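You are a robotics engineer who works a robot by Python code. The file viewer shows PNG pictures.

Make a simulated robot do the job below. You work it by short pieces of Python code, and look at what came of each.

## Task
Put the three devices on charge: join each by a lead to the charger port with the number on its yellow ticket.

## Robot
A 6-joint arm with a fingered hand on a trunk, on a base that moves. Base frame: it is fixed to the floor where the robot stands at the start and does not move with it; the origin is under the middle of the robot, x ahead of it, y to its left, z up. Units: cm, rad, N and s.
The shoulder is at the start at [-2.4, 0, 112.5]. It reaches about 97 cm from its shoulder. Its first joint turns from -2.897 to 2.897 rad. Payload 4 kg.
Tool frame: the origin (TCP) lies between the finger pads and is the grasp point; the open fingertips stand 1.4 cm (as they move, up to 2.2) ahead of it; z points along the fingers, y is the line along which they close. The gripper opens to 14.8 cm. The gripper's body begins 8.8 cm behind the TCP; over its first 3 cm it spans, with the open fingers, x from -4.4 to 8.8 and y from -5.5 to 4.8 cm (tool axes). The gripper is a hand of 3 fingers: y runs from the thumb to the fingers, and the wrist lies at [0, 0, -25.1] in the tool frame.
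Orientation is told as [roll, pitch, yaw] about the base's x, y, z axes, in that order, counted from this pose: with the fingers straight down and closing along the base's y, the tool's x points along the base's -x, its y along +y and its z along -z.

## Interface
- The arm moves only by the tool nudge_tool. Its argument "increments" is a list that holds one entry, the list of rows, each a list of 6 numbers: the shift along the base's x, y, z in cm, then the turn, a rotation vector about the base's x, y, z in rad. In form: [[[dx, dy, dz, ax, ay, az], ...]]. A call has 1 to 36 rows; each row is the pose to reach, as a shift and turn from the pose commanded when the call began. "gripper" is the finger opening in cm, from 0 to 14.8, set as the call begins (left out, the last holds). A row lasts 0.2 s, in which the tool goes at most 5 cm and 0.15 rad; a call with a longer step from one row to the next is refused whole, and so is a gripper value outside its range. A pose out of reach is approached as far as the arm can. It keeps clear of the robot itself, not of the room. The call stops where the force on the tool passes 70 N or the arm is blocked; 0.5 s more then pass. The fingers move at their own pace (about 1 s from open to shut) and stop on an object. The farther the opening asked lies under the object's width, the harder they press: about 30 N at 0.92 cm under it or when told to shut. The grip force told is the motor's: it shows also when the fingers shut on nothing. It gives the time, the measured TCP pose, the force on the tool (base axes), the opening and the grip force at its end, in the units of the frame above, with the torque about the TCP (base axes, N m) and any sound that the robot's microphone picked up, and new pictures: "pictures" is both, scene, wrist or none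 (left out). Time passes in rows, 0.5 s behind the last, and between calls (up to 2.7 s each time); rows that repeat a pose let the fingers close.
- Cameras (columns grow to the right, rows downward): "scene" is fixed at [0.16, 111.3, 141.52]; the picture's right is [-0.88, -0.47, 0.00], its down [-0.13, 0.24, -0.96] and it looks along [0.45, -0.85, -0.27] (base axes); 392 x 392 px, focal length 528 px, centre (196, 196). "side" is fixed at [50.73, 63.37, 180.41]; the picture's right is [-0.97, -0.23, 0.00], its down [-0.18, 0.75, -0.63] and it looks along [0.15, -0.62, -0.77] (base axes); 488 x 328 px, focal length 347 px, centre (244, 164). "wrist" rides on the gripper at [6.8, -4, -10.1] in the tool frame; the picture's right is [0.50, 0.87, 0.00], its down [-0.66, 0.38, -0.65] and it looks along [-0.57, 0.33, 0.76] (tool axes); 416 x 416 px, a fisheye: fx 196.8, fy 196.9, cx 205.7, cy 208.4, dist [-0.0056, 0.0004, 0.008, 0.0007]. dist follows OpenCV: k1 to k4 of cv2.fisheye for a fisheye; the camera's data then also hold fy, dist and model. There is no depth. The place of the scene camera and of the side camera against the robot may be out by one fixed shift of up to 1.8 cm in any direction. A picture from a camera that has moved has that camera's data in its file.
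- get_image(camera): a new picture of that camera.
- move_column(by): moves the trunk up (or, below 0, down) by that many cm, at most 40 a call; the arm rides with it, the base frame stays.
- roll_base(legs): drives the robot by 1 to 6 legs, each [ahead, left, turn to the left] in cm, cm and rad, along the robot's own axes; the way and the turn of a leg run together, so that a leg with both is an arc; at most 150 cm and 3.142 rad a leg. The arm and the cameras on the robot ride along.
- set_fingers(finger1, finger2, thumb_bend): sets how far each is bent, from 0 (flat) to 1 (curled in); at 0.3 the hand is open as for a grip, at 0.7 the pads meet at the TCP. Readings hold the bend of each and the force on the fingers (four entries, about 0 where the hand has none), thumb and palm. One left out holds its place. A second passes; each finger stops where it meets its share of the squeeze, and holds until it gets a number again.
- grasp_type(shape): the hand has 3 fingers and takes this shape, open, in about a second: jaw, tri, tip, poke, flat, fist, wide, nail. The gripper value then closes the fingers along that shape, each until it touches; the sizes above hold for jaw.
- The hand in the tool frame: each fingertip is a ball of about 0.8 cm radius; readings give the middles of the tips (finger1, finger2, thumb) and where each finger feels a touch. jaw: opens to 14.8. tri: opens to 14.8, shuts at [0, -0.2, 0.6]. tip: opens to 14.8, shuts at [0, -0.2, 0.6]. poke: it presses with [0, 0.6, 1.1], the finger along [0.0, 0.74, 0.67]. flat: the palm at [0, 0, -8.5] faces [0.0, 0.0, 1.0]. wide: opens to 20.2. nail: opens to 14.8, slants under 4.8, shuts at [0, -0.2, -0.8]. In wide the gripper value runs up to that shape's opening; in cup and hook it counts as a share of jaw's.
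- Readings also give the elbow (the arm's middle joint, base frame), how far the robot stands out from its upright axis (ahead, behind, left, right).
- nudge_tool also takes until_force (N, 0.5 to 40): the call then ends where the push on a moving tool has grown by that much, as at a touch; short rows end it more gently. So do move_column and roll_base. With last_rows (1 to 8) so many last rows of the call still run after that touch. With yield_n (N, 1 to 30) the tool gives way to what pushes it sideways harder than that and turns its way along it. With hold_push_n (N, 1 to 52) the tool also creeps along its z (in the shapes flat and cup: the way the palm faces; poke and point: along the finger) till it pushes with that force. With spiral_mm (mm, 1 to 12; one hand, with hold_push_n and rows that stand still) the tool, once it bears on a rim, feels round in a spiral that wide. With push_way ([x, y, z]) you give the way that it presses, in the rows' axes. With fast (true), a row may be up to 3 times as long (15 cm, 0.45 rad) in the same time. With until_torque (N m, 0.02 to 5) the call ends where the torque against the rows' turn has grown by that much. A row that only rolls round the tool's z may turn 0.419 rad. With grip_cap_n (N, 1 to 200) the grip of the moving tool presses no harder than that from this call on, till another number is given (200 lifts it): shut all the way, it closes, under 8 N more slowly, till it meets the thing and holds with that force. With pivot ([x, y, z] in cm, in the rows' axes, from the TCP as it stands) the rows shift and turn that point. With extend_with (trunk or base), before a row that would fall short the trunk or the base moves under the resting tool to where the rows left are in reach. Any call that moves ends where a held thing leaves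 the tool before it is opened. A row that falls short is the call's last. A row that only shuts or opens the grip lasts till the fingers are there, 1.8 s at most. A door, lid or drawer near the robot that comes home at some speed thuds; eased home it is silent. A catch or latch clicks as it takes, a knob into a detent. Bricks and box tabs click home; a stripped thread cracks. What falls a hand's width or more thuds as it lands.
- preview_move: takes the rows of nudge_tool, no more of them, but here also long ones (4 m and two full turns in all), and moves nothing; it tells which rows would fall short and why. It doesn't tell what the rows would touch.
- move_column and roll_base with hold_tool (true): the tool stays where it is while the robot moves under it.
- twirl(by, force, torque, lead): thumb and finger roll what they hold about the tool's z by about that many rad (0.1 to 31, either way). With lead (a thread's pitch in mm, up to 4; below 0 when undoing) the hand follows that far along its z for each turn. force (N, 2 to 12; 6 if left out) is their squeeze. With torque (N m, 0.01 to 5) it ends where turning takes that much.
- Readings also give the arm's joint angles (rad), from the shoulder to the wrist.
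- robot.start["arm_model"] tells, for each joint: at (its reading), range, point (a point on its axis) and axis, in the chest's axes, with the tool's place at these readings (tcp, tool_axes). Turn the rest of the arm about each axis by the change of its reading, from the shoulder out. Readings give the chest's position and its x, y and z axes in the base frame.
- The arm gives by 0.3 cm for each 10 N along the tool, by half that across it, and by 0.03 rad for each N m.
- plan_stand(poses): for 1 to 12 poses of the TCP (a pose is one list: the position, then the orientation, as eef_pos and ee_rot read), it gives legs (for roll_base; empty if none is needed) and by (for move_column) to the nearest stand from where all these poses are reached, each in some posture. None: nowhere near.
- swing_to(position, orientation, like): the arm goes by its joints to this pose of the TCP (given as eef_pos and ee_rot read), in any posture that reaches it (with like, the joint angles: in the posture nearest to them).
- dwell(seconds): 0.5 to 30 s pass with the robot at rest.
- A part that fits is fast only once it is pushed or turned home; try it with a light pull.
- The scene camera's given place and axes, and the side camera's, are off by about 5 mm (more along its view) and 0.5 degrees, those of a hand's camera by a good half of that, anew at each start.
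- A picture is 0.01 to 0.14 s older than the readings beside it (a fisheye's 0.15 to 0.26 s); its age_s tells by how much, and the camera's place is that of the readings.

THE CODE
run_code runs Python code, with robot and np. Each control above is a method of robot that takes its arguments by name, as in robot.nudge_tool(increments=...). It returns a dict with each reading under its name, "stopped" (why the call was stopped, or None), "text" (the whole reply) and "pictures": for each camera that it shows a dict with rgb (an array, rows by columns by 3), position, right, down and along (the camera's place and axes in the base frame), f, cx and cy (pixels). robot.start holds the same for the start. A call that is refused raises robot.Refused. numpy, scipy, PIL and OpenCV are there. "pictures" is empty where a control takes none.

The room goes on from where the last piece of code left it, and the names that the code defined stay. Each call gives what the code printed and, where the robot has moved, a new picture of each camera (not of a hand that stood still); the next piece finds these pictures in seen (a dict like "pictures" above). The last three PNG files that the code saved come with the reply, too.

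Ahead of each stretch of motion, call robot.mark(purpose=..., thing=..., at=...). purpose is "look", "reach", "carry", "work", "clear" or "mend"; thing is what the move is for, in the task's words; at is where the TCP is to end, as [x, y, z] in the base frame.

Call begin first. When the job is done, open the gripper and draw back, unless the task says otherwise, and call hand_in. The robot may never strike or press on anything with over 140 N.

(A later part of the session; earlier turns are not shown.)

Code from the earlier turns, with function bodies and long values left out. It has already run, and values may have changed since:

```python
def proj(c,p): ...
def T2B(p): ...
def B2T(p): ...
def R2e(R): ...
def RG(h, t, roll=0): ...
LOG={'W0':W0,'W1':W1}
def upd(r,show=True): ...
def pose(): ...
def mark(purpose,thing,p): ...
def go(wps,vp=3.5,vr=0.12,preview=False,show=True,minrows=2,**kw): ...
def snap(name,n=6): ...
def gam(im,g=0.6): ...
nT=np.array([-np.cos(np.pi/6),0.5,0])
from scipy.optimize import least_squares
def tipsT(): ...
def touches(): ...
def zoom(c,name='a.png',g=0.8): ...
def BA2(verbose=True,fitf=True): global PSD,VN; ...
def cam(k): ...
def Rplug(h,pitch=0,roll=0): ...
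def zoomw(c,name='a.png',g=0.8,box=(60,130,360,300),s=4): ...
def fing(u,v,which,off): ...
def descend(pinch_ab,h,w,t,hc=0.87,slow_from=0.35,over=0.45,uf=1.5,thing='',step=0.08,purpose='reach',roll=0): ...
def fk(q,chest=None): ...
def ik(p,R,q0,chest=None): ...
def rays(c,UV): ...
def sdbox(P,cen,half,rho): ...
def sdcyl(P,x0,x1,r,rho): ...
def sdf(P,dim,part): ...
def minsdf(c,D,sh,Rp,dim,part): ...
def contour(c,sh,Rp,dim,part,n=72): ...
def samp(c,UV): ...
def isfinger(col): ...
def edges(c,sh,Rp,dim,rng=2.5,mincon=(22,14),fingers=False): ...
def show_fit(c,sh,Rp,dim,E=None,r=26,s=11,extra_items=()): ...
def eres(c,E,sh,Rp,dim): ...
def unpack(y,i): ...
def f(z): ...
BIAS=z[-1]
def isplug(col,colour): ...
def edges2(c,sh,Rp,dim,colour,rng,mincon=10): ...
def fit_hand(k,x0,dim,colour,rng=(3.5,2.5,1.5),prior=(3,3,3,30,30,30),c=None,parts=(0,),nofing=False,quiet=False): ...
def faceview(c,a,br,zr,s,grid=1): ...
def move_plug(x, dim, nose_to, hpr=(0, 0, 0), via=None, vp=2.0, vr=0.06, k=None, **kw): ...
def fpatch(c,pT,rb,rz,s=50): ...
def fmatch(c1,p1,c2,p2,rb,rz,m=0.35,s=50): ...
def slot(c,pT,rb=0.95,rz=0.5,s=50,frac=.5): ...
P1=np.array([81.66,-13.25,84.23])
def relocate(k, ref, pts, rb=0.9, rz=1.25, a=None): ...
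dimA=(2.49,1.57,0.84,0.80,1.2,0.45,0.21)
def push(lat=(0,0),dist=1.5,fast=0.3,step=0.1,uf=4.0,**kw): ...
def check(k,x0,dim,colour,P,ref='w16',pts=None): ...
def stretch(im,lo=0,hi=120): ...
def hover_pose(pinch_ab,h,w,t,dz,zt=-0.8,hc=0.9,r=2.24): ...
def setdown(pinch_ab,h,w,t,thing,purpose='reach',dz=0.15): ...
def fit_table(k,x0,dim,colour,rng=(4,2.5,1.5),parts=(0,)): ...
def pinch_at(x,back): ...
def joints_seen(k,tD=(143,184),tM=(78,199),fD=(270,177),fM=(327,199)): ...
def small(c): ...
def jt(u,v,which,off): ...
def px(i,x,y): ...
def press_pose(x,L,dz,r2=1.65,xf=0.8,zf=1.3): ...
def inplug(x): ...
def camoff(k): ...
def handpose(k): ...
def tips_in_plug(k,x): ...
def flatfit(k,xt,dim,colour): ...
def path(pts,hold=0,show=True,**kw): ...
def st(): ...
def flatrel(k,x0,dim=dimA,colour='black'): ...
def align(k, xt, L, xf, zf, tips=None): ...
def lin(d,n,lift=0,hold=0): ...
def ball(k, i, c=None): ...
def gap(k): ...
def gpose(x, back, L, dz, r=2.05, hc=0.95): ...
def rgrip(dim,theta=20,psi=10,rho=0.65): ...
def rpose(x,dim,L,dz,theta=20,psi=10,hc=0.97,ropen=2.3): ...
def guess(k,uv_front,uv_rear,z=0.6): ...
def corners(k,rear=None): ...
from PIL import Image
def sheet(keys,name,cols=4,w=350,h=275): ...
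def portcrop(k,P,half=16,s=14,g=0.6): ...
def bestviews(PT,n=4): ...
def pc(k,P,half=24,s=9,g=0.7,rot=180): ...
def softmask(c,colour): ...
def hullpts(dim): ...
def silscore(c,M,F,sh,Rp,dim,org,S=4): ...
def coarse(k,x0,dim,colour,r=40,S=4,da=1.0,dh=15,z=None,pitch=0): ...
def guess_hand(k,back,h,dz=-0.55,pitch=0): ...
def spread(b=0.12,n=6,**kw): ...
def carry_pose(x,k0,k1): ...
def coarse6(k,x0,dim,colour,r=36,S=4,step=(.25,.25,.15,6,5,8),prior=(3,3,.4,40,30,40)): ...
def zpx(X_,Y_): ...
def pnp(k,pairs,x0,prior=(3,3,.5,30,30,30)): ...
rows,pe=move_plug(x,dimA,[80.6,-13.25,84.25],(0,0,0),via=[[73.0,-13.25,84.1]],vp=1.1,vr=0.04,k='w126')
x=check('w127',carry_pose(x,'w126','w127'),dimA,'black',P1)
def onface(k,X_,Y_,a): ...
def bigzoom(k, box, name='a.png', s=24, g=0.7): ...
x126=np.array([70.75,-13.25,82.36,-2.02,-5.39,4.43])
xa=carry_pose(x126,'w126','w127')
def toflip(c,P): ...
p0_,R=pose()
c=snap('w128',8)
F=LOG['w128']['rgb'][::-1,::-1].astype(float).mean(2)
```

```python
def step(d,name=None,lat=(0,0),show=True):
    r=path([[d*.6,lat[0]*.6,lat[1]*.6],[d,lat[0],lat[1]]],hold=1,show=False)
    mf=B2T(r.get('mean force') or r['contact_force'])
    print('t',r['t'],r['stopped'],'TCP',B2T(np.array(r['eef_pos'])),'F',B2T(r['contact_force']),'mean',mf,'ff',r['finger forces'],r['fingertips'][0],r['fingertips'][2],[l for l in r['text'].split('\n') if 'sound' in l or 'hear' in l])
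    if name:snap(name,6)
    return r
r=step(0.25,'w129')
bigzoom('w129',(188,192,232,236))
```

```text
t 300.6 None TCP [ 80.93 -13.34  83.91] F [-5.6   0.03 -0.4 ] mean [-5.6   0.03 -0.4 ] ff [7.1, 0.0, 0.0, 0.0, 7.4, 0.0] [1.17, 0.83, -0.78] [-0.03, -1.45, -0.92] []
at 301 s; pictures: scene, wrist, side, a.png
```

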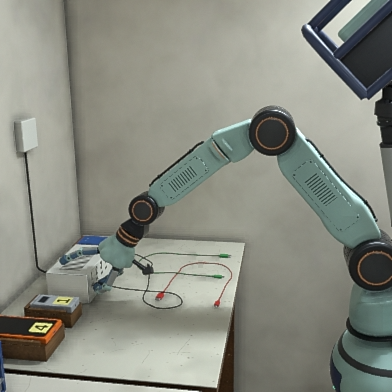

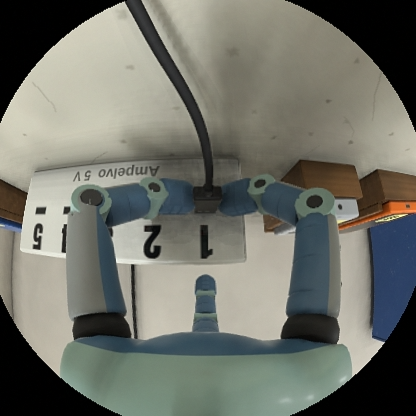

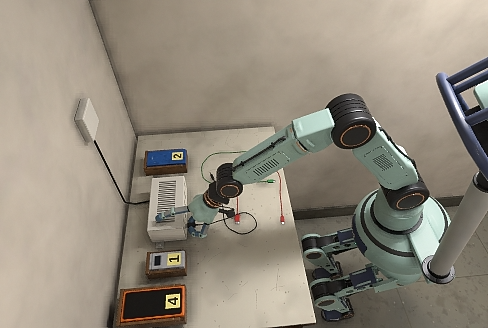

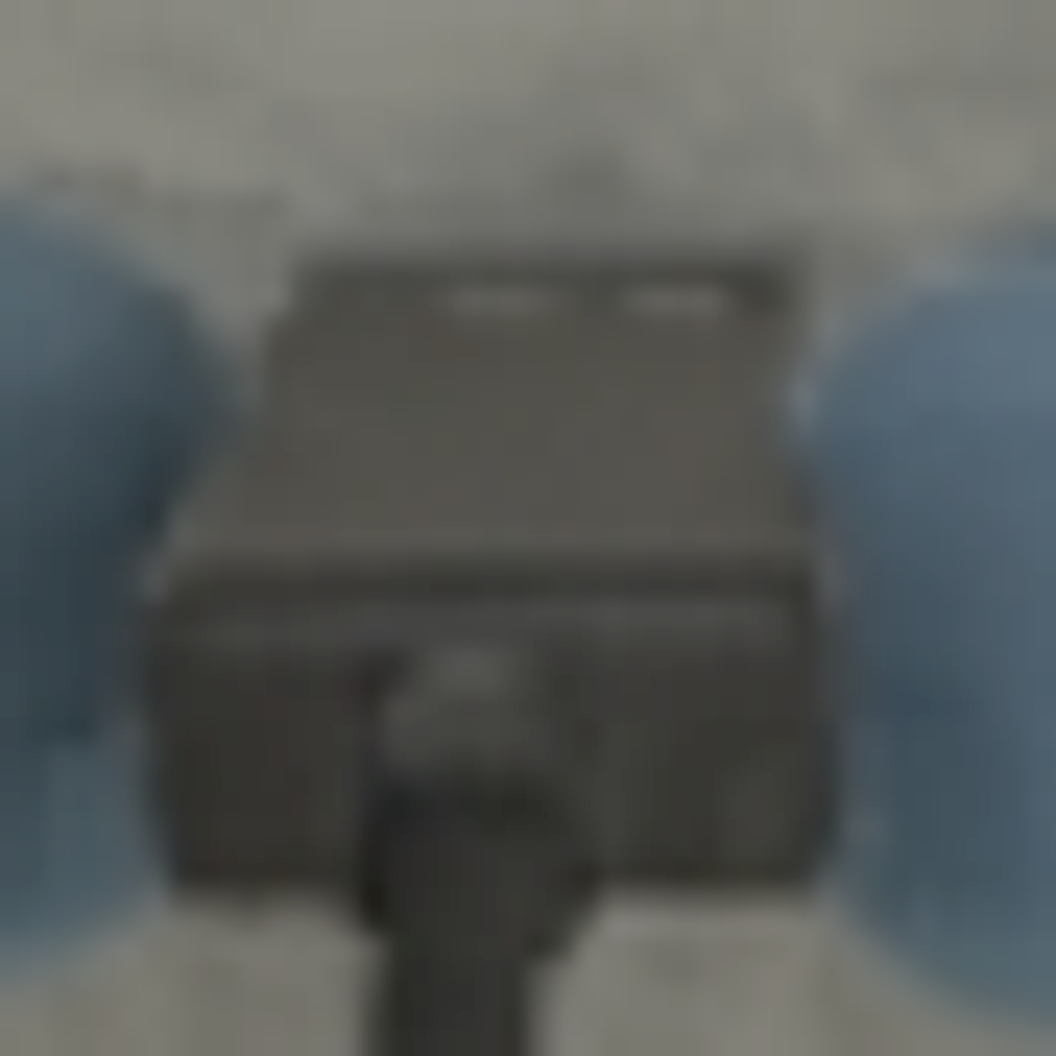

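```python
r=step(0.2,'w130')
def col(k,u0=201,u1=205,v0=198,v1=234):return LOG[k]['rgb'][::-1,::-1].astype(float).mean(2)[v0:v1,u0:u1].mean(1).round().astype(int)
print(np.arange(198,234))
for k in ('w127','w128','w129','w130'):print(col(k,216,219))
bigzoom('w130',(188,192,232,236))
```

```text
t 301.3 None TCP [ 81.05 -13.31  84.12] F [-6.71 -0.43  0.2 ] mean [-6.71 -0.43  0.2 ] ff [7.1, 0.0, 0.1, 0.0, 7.5, 0.0] [1.36, 0.83, -0.84] [-0.03, -1.45, -0.92] []
[198 199 200 201 202 203 204 205 206 207 208 209 210 211 212 213 214 215 216 217 218 219 220 221 222 223 224 225 226 227 228 229 230 231 232 233]
[109 107  62  51  60  69  48  47  48  49  50  51  51  50  50  52  35  39  45  38  29  26  26  25  24  25  26  25  23  23  65  89  93  89  89  88]
[85 86 81 71 47 26 45 46 47 47 49 50 51 51 51 52 37 38 45 48 32 29 28 27 26 25 25 25 24 22 39 62 79 74 78 81]
[90 90 83 78 59 42 56 50 48 49 50 51 51 51 50 50 51 39 33 43 39 33 31 30 29 28 29 30 29 28 27 55 85 82 82 86]
[82 77 75 68 64 58 41 42 44 44 45 47 47 46 45 46 47 43 38 32 36 32 29 28 27 26 26 26 26 27 26 25 40 81 78 80]
at 301 s; pictures: scene, wrist, side, a.png
```

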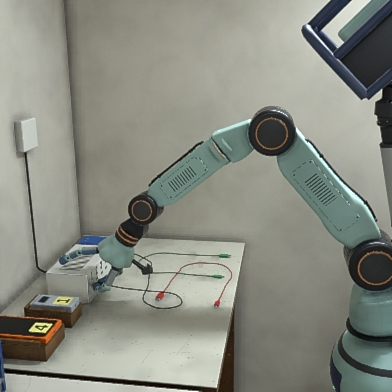

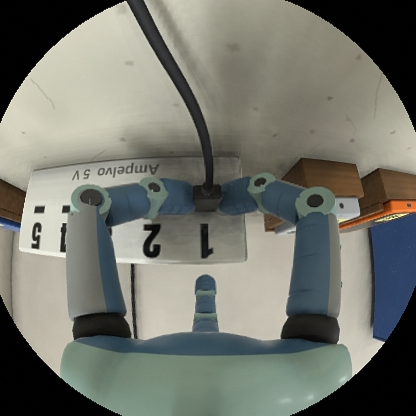

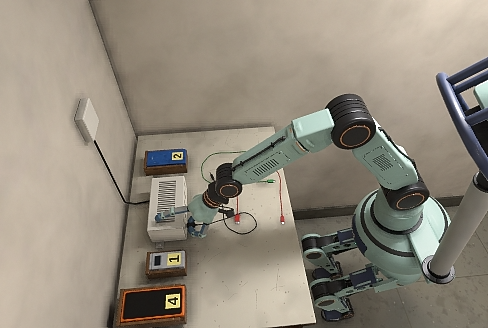

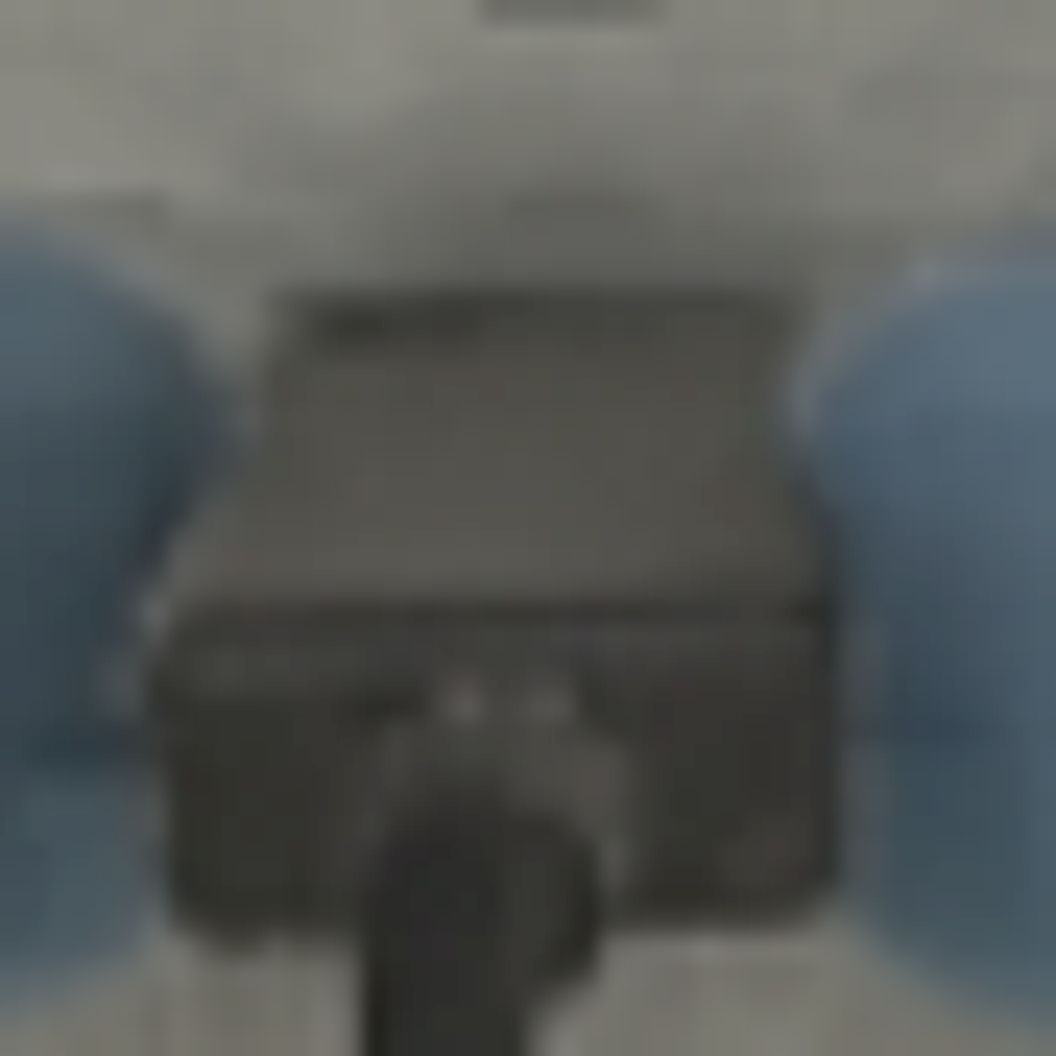

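```python
from scipy.ndimage import map_coordinates, gaussian_filter
def facecam(k,ref='w16',pts=None,half=(1.1,1.3)):
    # camera shift (T frame) from the digits and ports on the charger's face
    c=cam(k);cr=cam(ref);out=[]
    pts=pts or [np.array([81.66,b,86.47]) for b in (-13.23,-16.81,-24.03,-27.6)]
    for p in pts:
        q,sc=fmatch(cr,p,c,p,0.9,1.25);out.append((p,q,sc))
    return out
for k in ('w127','w128','w129','w130'):
    print(k,B2T(cam(k)['position']),[(np.round((q-p)[1:],2).tolist(),round(s,2)) for p,q,s in facecam(k)])
xs={}
x0_=carry_pose(x126,'w126','w128')
for k in ('w128','w129','w130'):
    xs[k],im,nose=fit_hand(k,x0_,dimA,'black',rng=(2.5,1.5,1.2));x0_=xs[k];print(tips_in_plug(k,xs[k])[[0,2]])
im.save('a.png')
```

```text
w127 [ 67.51 -13.63  87.76] [([-0.02, -0.06], np.float32(0.97)), ([-0.02, -0.04], np.float32(0.98)), ([-0.04, 0.22], np.float32(0.9)), ([0.02, -0.04], np.float32(1.0))]
w128 [ 68.6  -13.8   87.58] [([-0.06, -0.16], np.float32(0.96)), ([-0.04, -0.16], np.float32(0.96)), ([0.1, 0.14], np.float32(0.49)), ([0.0, -0.14], np.float32(1.0))]
w129 [ 68.69 -13.74  87.66] [([-0.04, -0.08], np.float32(0.96)), ([0.0, -0.08], np.float32(0.96)), ([0.12, 0.2], np.float32(0.45)), ([0.04, -0.06], np.float32(1.0))]
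w130 [ 68.9  -13.73  87.69] [([-0.02, -0.1], np.float32(0.96)), ([0.02, -0.1], np.float32(0.95)), ([0.1, 0.04], np.float32(0.42)), ([0.06, -0.06], np.float32(1.0))]
w128 shoulder [ 81.24 -13.34  84.08] h,pitch,roll [-1.82  3.14 -1.4 ] sd [0.09 0.02 0.02 0.63 0.64 0.92] nose [ 82.04 -13.36  84.12] rms 1.66 48
[[-1.55  1.31  0.29]
 [-1.51 -1.33  0.2 ]]
w129 shoulder [ 81.24 -13.25  84.27] h,pitch,roll [-0.5   6.11 -1.12] sd [0.08 0.02 0.02 0.55 0.54 0.7 ] nose [ 82.04 -13.26  84.35] rms 1.42 48
[[-1.37  1.25  0.21]
 [-1.44 -1.33  0.16]]
w130 shoulder [ 81.43 -13.22  84.21] h,pitch,roll [ 0.79  5.93 -0.89] sd [0.07 0.02 0.02 0.53 0.49 0.71] nose [ 82.22 -13.21  84.29] rms 1.16 48
[[-1.49  1.35  0.26]
 [-1.44 -1.32  0.25]]
at 301 s; pictures: a.png
```

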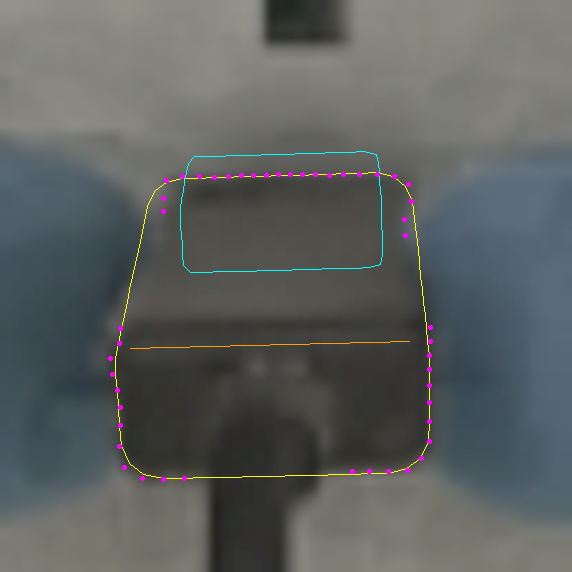

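```python
r=step(0.25,'w131')
for k in ('w127','w128','w129','w130','w131'):print(col(k,216,219))
bigzoom('w131',(188,192,232,236))
def row(k,v0,v1,u0=188,u1=228):
    I=LOG[k]['rgb'][::-1,::-1].astype(float)[v0:v1,u0:u1].mean(0);return (I[:,2]-I[:,0]).round().astype(int)
print(np.arange(188,228))
for k,v in (('w127',221),('w128',222),('w129',222),('w130',224),('w131',224)):print(row(k,v,v+3))
```

```text
t 302.0 None TCP [ 81.44 -13.3   83.92] F [-6.53 -1.13  0.1 ] mean [-6.53 -1.13  0.1 ] ff [6.0, 0.0, 0.0, 0.1, 6.6, 0.1] [1.34, 0.86, -0.88] [-0.03, -1.45, -0.92] []
[109 107  62  51  60  69  48  47  48  49  50  51  51  50  50  52  35  39  45  38  29  26  26  25  24  25  26  25  23  23  65  89  93  89  89  88]
[85 86 81 71 47 26 45 46 47 47 49 50 51 51 51 52 37 38 45 48 32 29 28 27 26 25 25 25 24 22 39 62 79 74 78 81]
[90 90 83 78 59 42 56 50 48 49 50 51 51 51 50 50 51 39 33 43 39 33 31 30 29 28 29 30 29 28 27 55 85 82 82 86]
[82 77 75 68 64 58 41 42 44 44 45 47 47 46 45 46 47 43 38 32 36 32 29 28 27 26 26 26 26 27 26 25 40 81 78 80]
[77 73 61 62 61 55 41 30 33 38 39 40 39 40 40 41 42 43 44 43 29 33 36 34 29 28 28 27 27 27 26 27 26 25 41 66]
[188 189 190 191 192 193 194 195 196 197 198 199 200 201 202 203 204 205 206 207 208 209 210 211 212 213 214 215 216 217 218 219 220 221 222 223 224 225 226 227]
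[18 18 18 17 13  8  2 -2 -2 -3 -3 -2 -3 -2 -3 -3 -3 -2 -2 -2 -3 -4 -4 -5 -5 -4 -3 -2 -2 -3 -3 -3 -3  0  6 14 20 22 23 24]
[18 18 18 18 16  9  2 -2 -3 -3 -3 -3 -3 -4 -4 -4 -4 -4 -3 -3 -2 -2 -2 -2 -3 -3 -3 -3 -3 -2 -3 -3 -3 -2  3 12 20 23 24 24]
[18 18 18 17 15  9  2 -2 -3 -3 -4 -4 -3 -3 -2 -1 -1 -1 -2 -3 -3 -3 -2 -2 -3 -3 -3 -3 -3 -3 -3 -3 -4 -2  4 12 19 23 24 24]
[18 19 19 18 16  9  2 -3 -4 -3 -3 -3 -4 -4 -4 -3 -3 -3 -2 -2 -3 -4 -3 -4 -5 -4 -4 -3 -3 -3 -3 -4 -3 -3  0  5 13 19 22 23]
[17 17 17 16 11  4 -1 -3 -3 -3 -3 -3 -2 -2 -2 -2 -2 -3 -2 -3 -3 -3 -3 -4 -4 -4 -4 -4 -3 -3 -4 -4 -4 -4 -2  2  9 16 20 21]
at 302 s; pictures: scene, wrist, side, a.png
```

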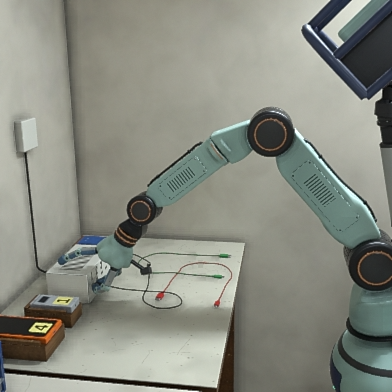

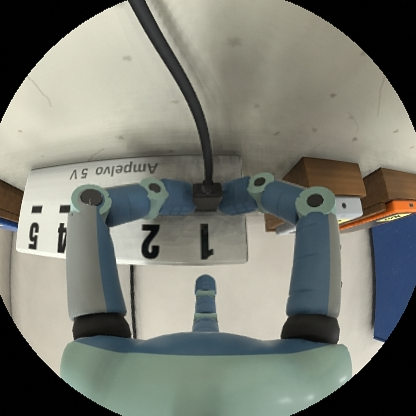

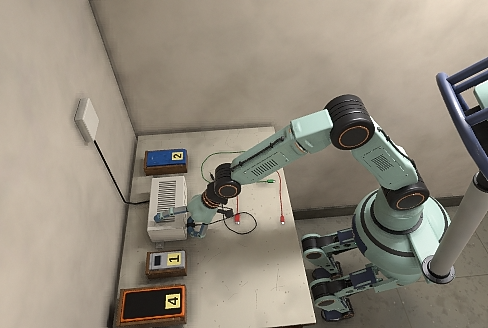

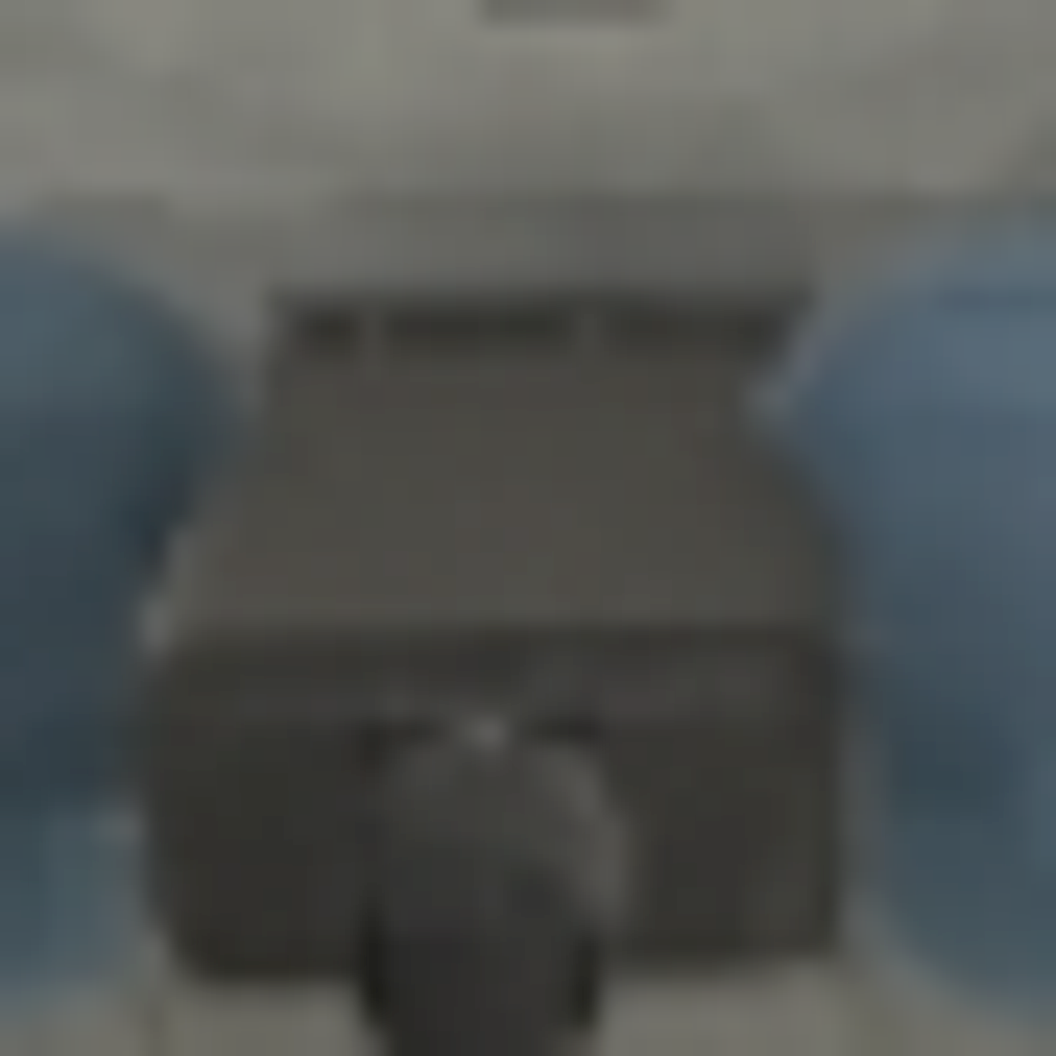

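```python
def width(k,v=None):
    I=LOG[k]['rgb'][::-1,::-1].astype(float);G=I.mean(2)
    c_=G[215:240,216:219].mean(1);vb=215+np.argmax(np.diff(c_))
    D=(I[vb-7:vb-3,186:230,2]-I[vb-7:vb-3,186:230,0]).mean(0)
    lo=np.median(D[12:32]);e=[]
    for seg,rev in ((D[:16],False),(D[28:],True)):
        hi=seg[-2:].mean() if rev else seg[:2].mean();fr=np.clip((seg-lo)/(hi-lo),0,1).sum();e.append(fr)
    return round(44-e[0]-e[1],2),vb
print([width(k) for k in ('w127','w128','w129','w130','w131')])
r=step(-0.3,'w132');print(width('w132'))
r=step(-0.15,'w133');print(width('w133'))
bigzoom('w133',(188,192,232,236))
```

```text
[(np.float64(30.29), np.int64(227)), (np.float64(30.24), np.int64(228)), (np.float64(30.09), np.int64(229)), (np.float64(30.68), np.int64(230)), (np.float64(31.55), np.int64(232))]
t 302.7 None TCP [ 81.27 -13.21  83.95] F [-0.36 -0.72  0.3 ] mean [-0.36 -0.72  0.3 ] ff [5.9, 0.1, 0.0, 0.0, 6.0, 0.1] [1.26, 0.92, -0.95] [-0.03, -1.45, -0.92] []
(np.float64(30.78), np.int64(231))
t 303.4 None TCP [ 81.13 -13.4   83.84] F [ 2.45  0.95 -0.3 ] mean [ 2.45  0.95 -0.3 ] ff [6.0, 0.1, 0.0, 0.0, 5.6, 0.0] [1.28, 0.84, -0.78] [-0.04, -1.34, -0.96] []
(np.float64(30.93), np.int64(231))
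at 303 s; pictures: scene, wrist, side, a.png
```

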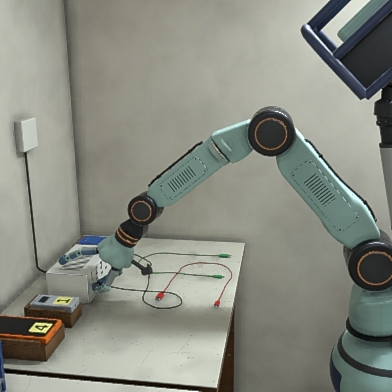

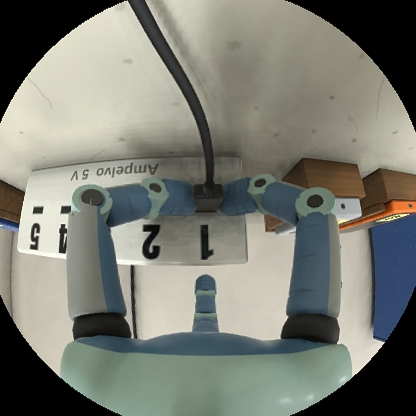

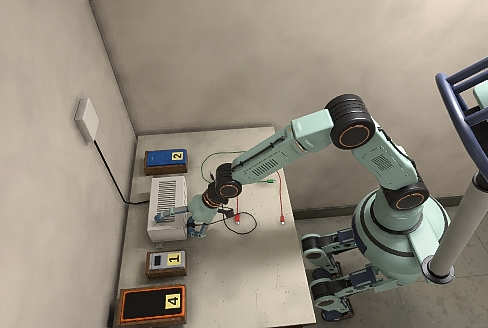

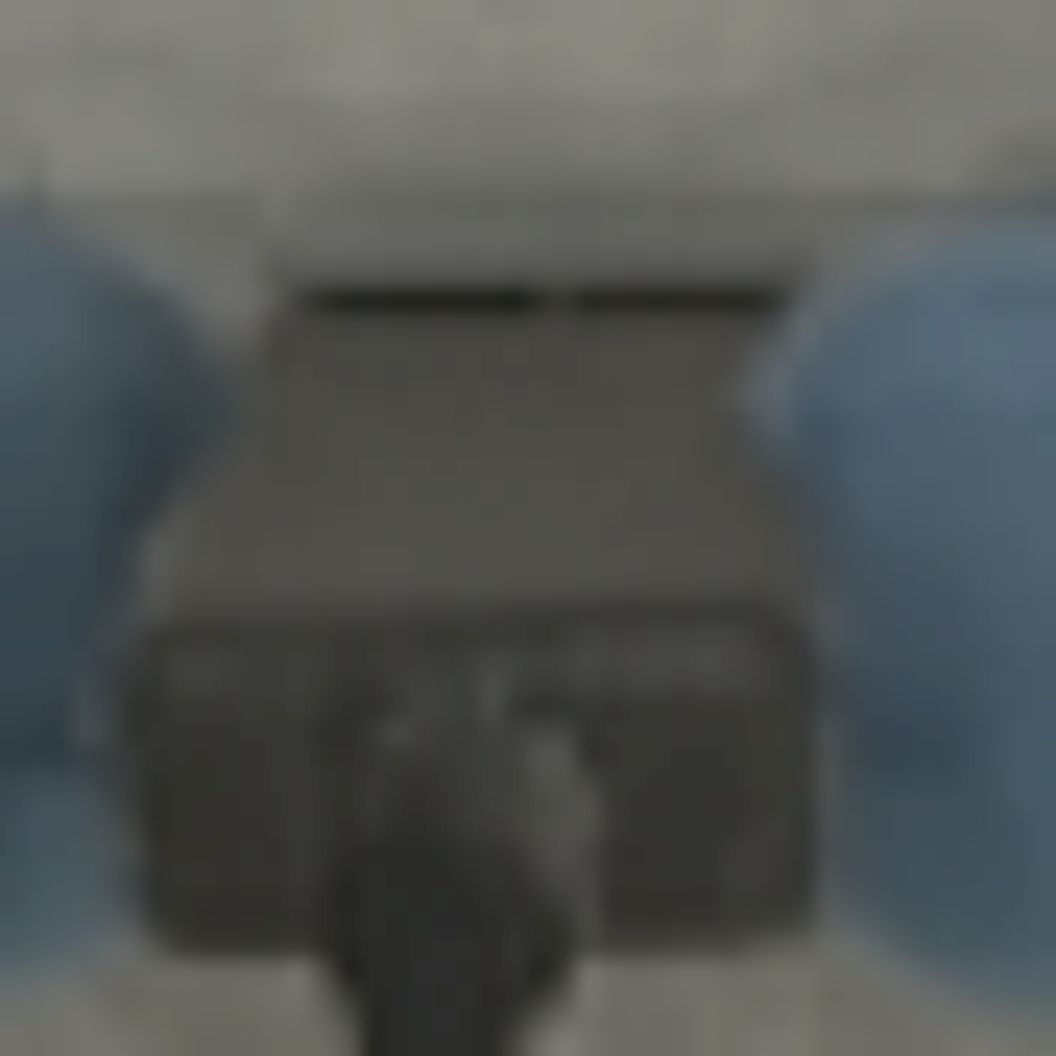

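```python
r=step(0.5,'w134',lat=(0.03,0.0));print(width('w134'))
r=step(-0.24,'w135');print(width('w135'))
for k in ('w134','w135'):print(col(k,216,219),B2T(cam(k)['position']))
bigzoom('w135',(188,192,232,236))
```

```text
t 304.1 None TCP [ 81.39 -13.3   83.9 ] F [-6.74 -0.21  1.  ] mean [-6.74 -0.21  1.  ] ff [6.3, 0.0, 0.0, 0.1, 7.1, 0.0] [1.4, 0.78, -0.94] [0.03, -1.48, -0.88] []
(np.float64(31.35), np.int64(231))
t 304.8 None TCP [ 81.35 -13.32  83.89] F [-3.39 -0.31 -0.3 ] mean [-3.39 -0.31 -0.3 ] ff [6.6, 0.0, 0.0, 0.0, 6.7, 0.1] [1.4, 0.78, -0.94] [0.03, -1.48, -0.88] []
(np.float64(31.25), np.int64(232))
[78 71 62 63 62 52 28 35 40 42 43 44 44 45 45 46 47 47 49 48 32 38 40 36 30 30 29 28 27 27 28 29 27 27 53 74] [ 69.31 -13.81  87.46]
[80 73 64 64 62 51 25 32 36 40 40 41 40 40 41 41 42 42 43 42 31 40 42 37 33 32 31 30 29 29 29 29 29 28 34 72] [ 69.26 -13.83  87.44]
at 305 s; pictures: scene, wrist, side, a.png
```

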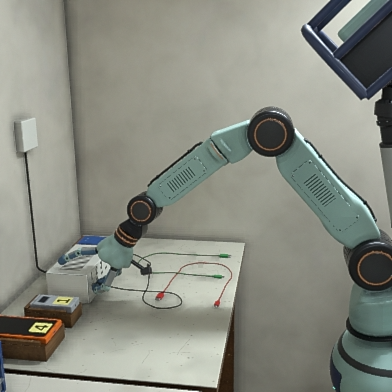

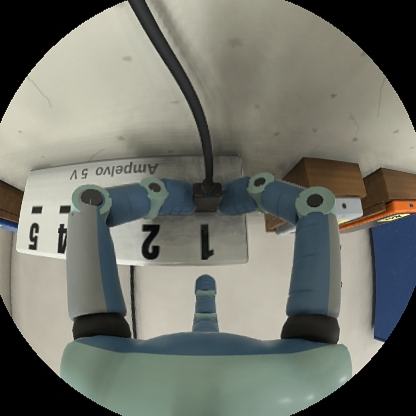

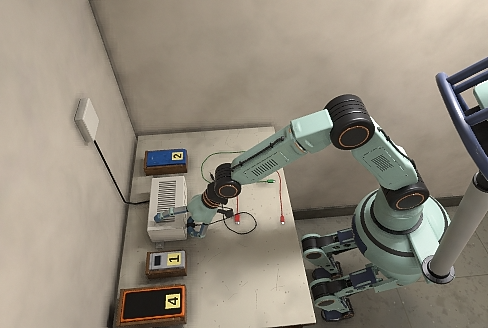

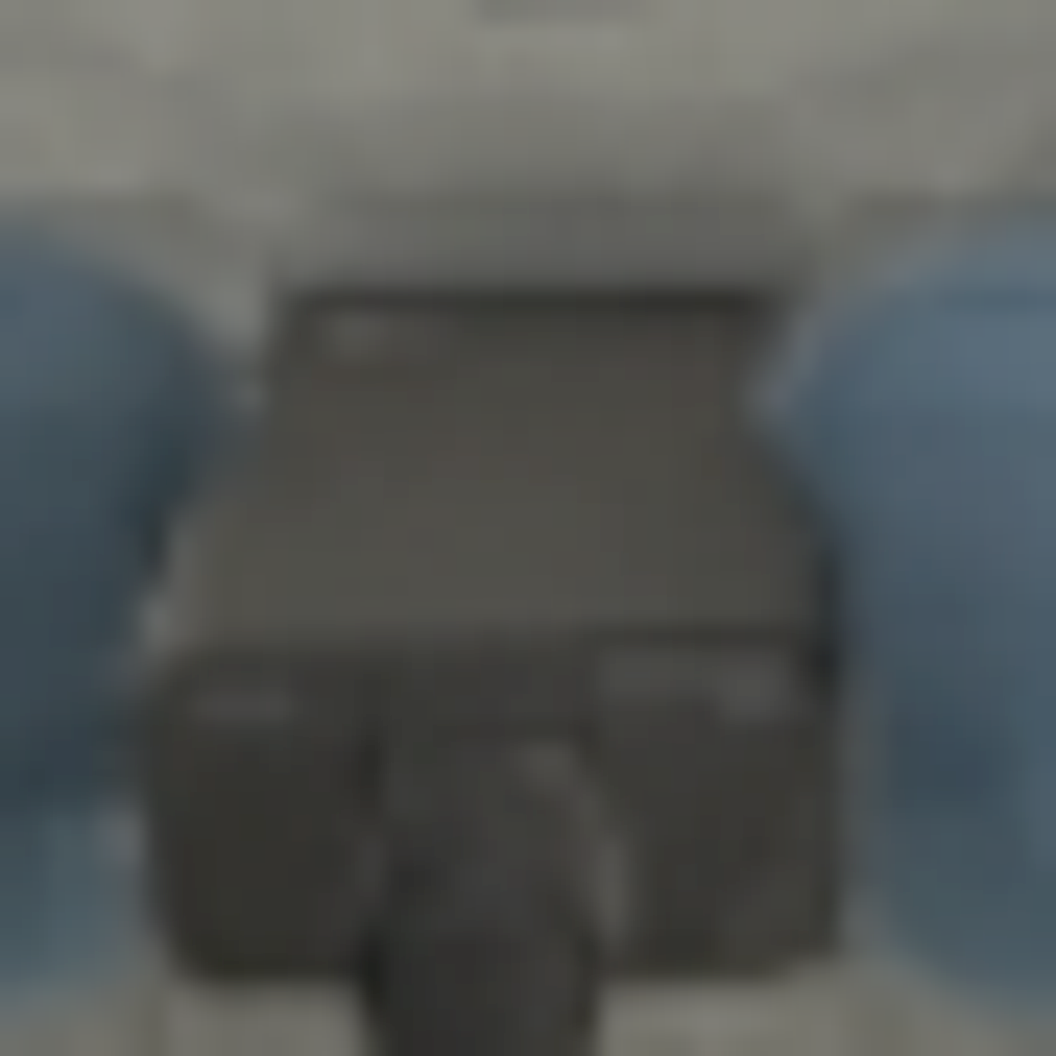

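```python
mark('clear','black lead, USB plug',pose()[0])
r=upd(robot.set_fingers(finger1=0.4,thumb_bend=0.4));print(tipsT(),touches())
c=snap('w136',8);zoom(c,'a.png');bigzoom('w136',(188,192,232,240),'b.png')
```

```text
t 306.1 stop None TCP_T [ 81.49 -13.33  83.84] rot [0.346, -0.489, -0.261] F_T [-0.28  0.1  -0.6 ] tq [0.0, -0.02, -0.05]
   bend [0.55, 0.08, 0.41] ff [0.0, 0.0, 0.1, 0.1, 0.0, 0.1] tips [[3.3, 1.89, -0.09], [-9.17, 5.31, -0.96], [0.03, -5.12, 0.25]] gf 0.0 q [-0.012, 0.372, 0.0, 1.662, 0.101, 0.3, -1.148]
    {'mean force': [-0.65, -0.32, -0.03]}
[[ 79.77 -10.06  82.93]
 [ 89.76 -13.27  90.53]
 [ 79.59 -17.75  82.09]] []
at 306 s; pictures: scene, wrist, side, a.png, b.png
```

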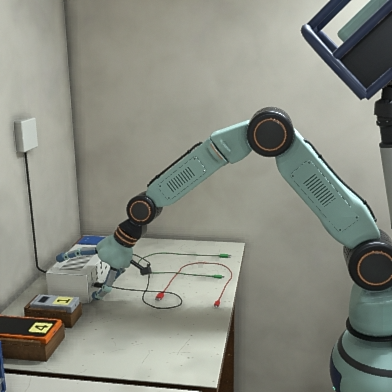

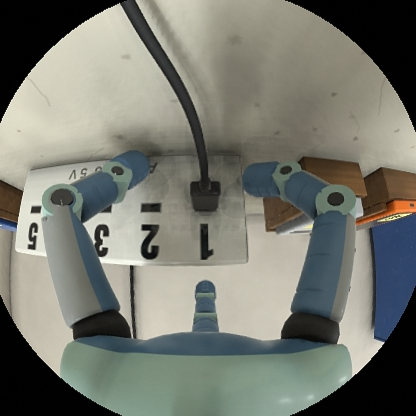

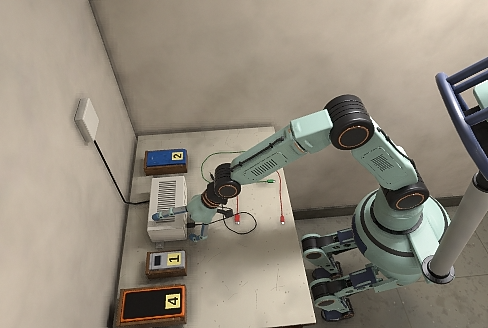

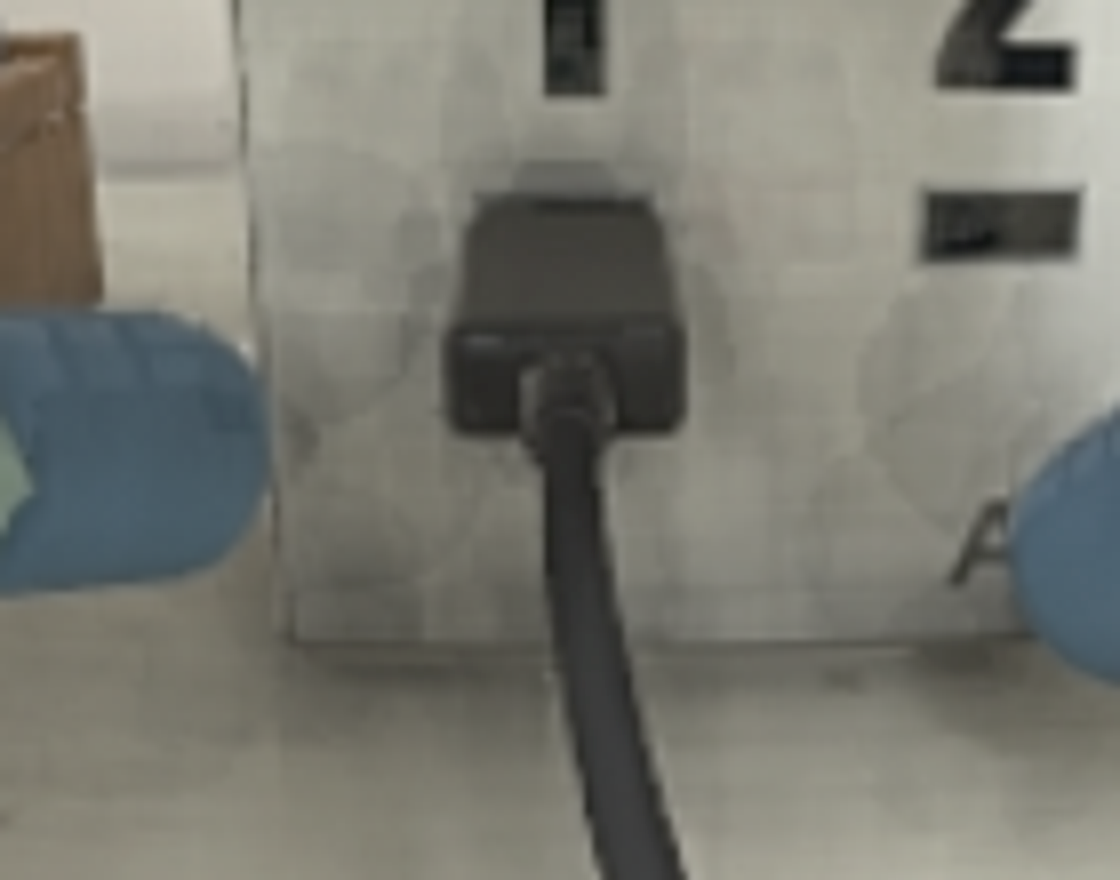

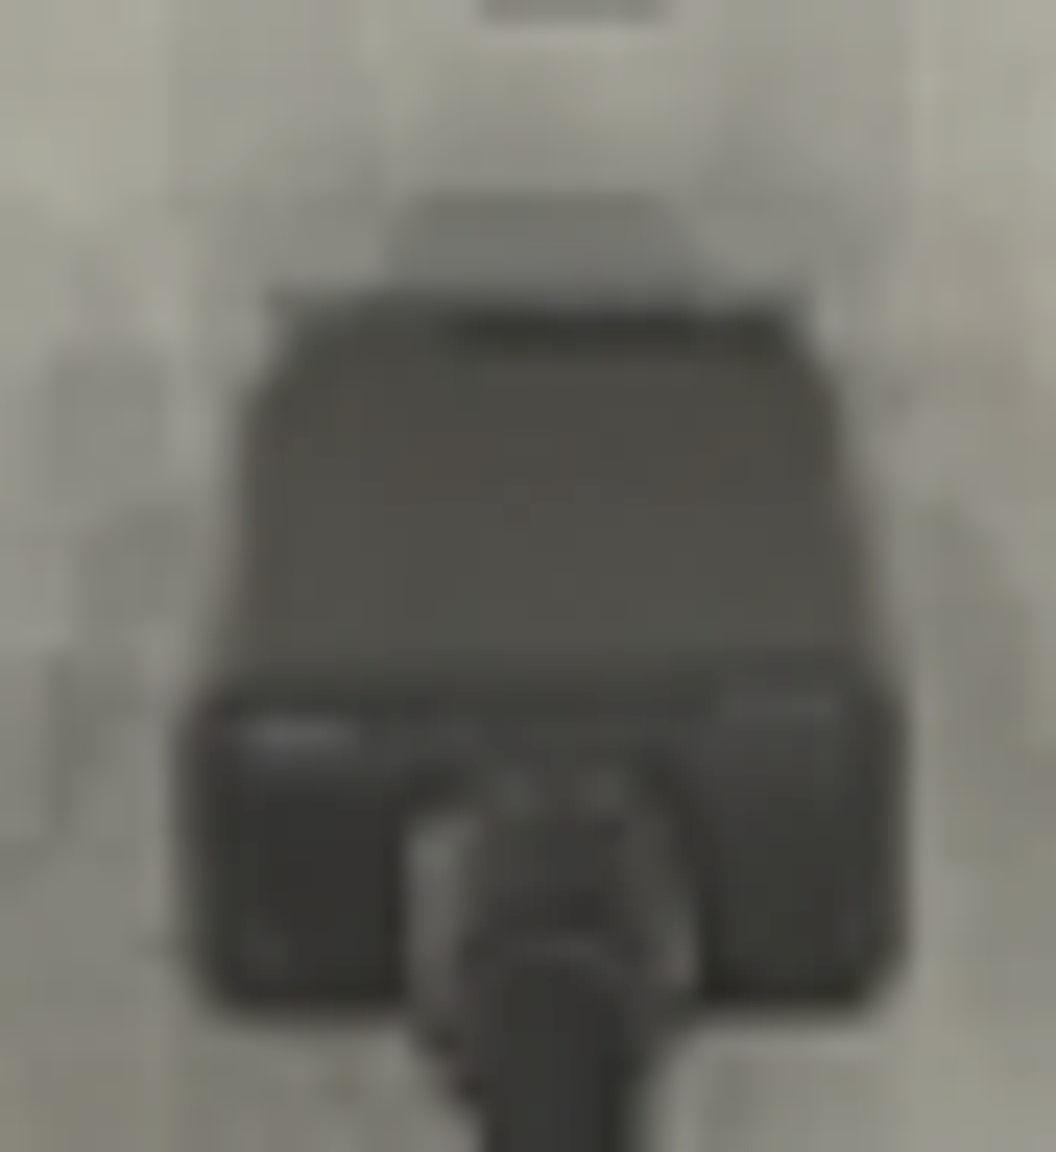

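```python
def fit_in(k,Pp,dim,colour,x0=(0.4,0,0),rng=(3,2,1.5,1.2),front=False):
    # plug whose axis goes through the port's mouth: gap, heading, pitch
    c=cam(k);x=np.array(x0,float)
    un=lambda x:(T2B(Pp)-Rplug(x[1],x[2])[:,0]*x[0],Rplug(x[1],x[2]))
    for rg in rng:
        sh,Rp=un(x);E=edges2(c,sh,Rp,dim,colour,rg);E=E[E[:,0]==0]
        vf=proj(c,sh+Rp@np.array([-.5,0,dim[2]/2]))[1]
        if not front:E=E[E[:,2]<vf]
        s=least_squares(lambda x:np.r_[(eres(c,E,*un(x),dim)-BIAS)/0.3,x[1]/10,x[2]/6],x,loss='soft_l1',x_scale=[.1,2,2],max_nfev=25);x=s.x
    print(k,'gap,h,pitch',x,'sd',np.sqrt(np.diag(np.linalg.inv(s.jac.T@s.jac))),len(E))
    return x,show_fit(c,*un(x),dim,E)
fc=facecam('w136');d=np.mean([(q-p) for p,q,s in fc if s>.9],0);print(d,[(np.round((q-p)[1:],2).tolist(),round(s,2)) for p,q,s in fc])
Pm=np.array([81.66,-13.265,84.25])+d
xi,im=fit_in('w136',Pm,dimA,'black');im.save('a.png')
```

```text
[ 0.   -0.04 -0.01] [([-0.04, -0.02], np.float32(0.97)), ([-0.04, -0.02], np.float32(0.98)), ([-0.1, -0.36], np.float32(0.71)), ([-0.04, 0.0], np.float32(1.0))]
w136 gap,h,pitch [0.55 1.32 4.87] sd [0.05 0.1  0.6 ] 44
at 306 s; pictures: a.png
```

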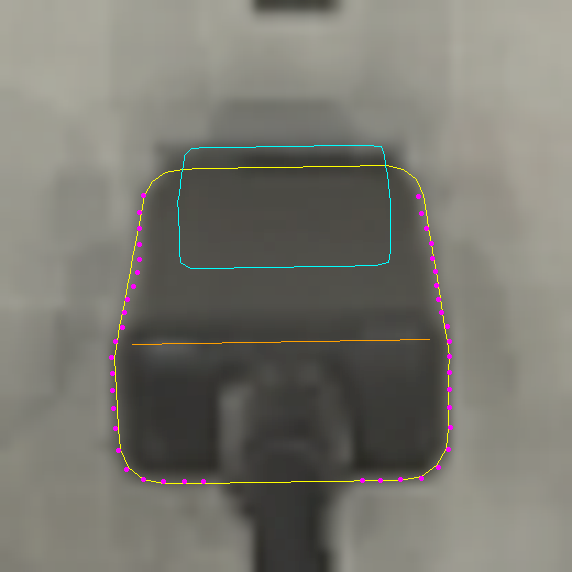

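```python
def cage_pose(mid,h,L,r=1.12,zt=0.6,roll=0):
    R=RG(h,L,roll);off=-nT*r/2+np.array([0,0,zt]);return T2B(mid)-R@off,R
pe,Rh=cage_pose([77.4,-13.33,84.0],0,28)
mark('reach','black lead, USB plug',pe)
r=go([(pe,Rh)],vp=1.0,vr=0.05,grip_cap_n=30)
r=upd(robot.set_fingers(finger1=0.682,thumb_bend=0.678));print(tipsT(),touches())
c=snap('w137',6);zoom(c,'a.png')
```

```text
t 307.6 stop None TCP_T [ 77.54 -13.31  84.86] rot [0.264, -0.422, -0.242] F_T [-0.05 -1.36  0.7 ] tq [-0.04, -0.01, -0.01]
   bend [0.4, 0.06, 0.36] ff [0.0, 0.0, 0.0, 0.1, 0.0, 0.0] tips [[5.45, 3.21, 0.63], [-9.47, 5.36, -1.08], [-0.07, -6.26, 0.58]] gf 0.1 q [-0.03, 0.298, 0.0, 1.716, -0.03, 0.417, -1.005]
    {"joints allow a turn about the tool's z of": [4.014, -1.92]}
t 308.9 stop None TCP_T [ 77.58 -13.31  84.84] rot [0.266, -0.419, -0.243] F_T [-0.32  0.   -0.9 ] tq [0.03, -0.01, 0.0]
   bend [0.66, 0.06, 0.67] ff [0.0, 0.1, 0.0, 0.1, 0.0, 0.0] tips [[1.26, 0.61, 0.67], [-9.47, 5.36, -1.08], [0.03, -1.42, 0.62]] gf 0.0 q [-0.03, 0.298, 0.0, 1.714, -0.03, 0.417, -1.005]
    {'mean force': [-0.09, 0.21, 0.11]}
[[ 77.2  -12.15  83.88]
 [ 86.66 -13.38  90.93]
 [ 77.24 -14.52  83.94]] []
at 309 s; pictures: scene, wrist, side, a.png
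```

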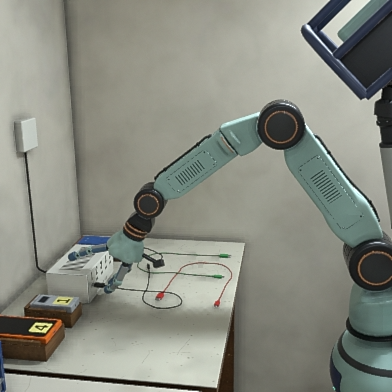

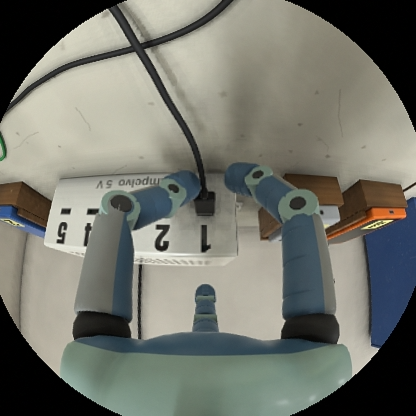

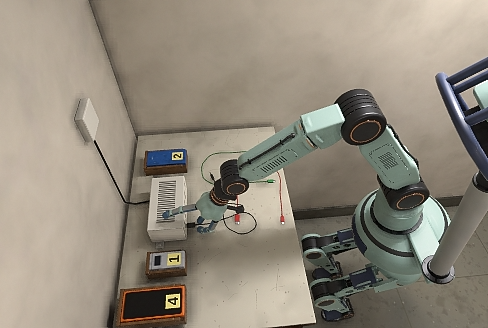

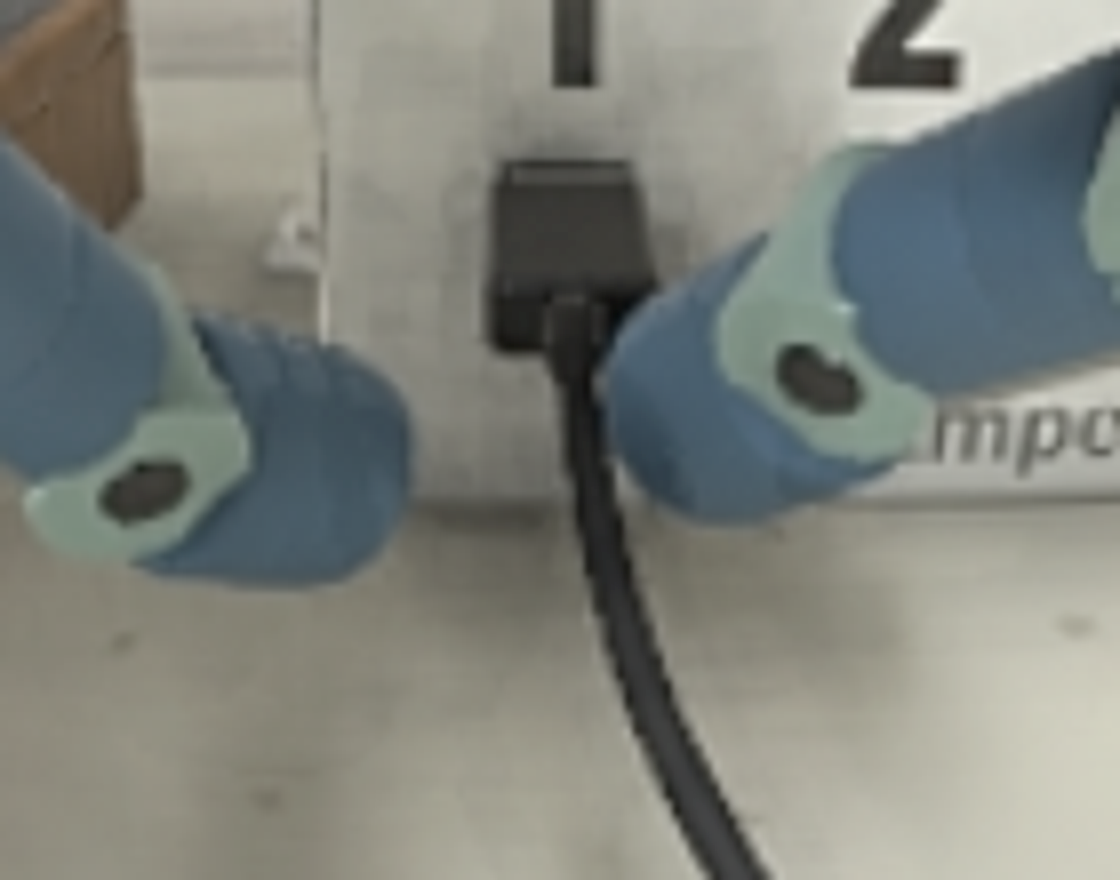

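```python
p0_=pose()[0];mark('work','black lead, USB plug into port 1',p0_+T2B([1.3,0,0.25]))
r=step(0.25,'w138',lat=(0.02,0.05));print(tipsT(),touches());zoom(LOG['w138'],'a.png')
xi,im=fit_in('w138',Pm,dimA,'black',x0=xi)
print(tips_in_plug('w138',np.r_[B2T(T2B(Pm)-Rplug(xi[1],xi[2])[:,0]*xi[0]),xi[1],xi[2],0]))
```

```text
t 309.6 None TCP [ 77.94 -13.31  84.92] F [ 0.38  0.19 -0.3 ] mean [ 0.38  0.19 -0.3 ] ff [0.0, 0.0, 0.0, 0.1, 0.0, 0.0] [1.05, 0.68, 0.55] [0.03, -1.42, 0.62] []
[[ 77.69 -12.19  84.17]
 [ 87.02 -13.37  91.01]
 [ 77.59 -14.52  84.02]] []
w138 gap,h,pitch [ 0.29  7.09 23.86] sd [0.22 1.6  7.2 ] 24
[[-3.34  1.6   1.61]
 [ 7.75 -0.74  4.21]
 [-3.76 -0.69  1.64]]
at 310 s; pictures: scene, wrist, side, a.png
```

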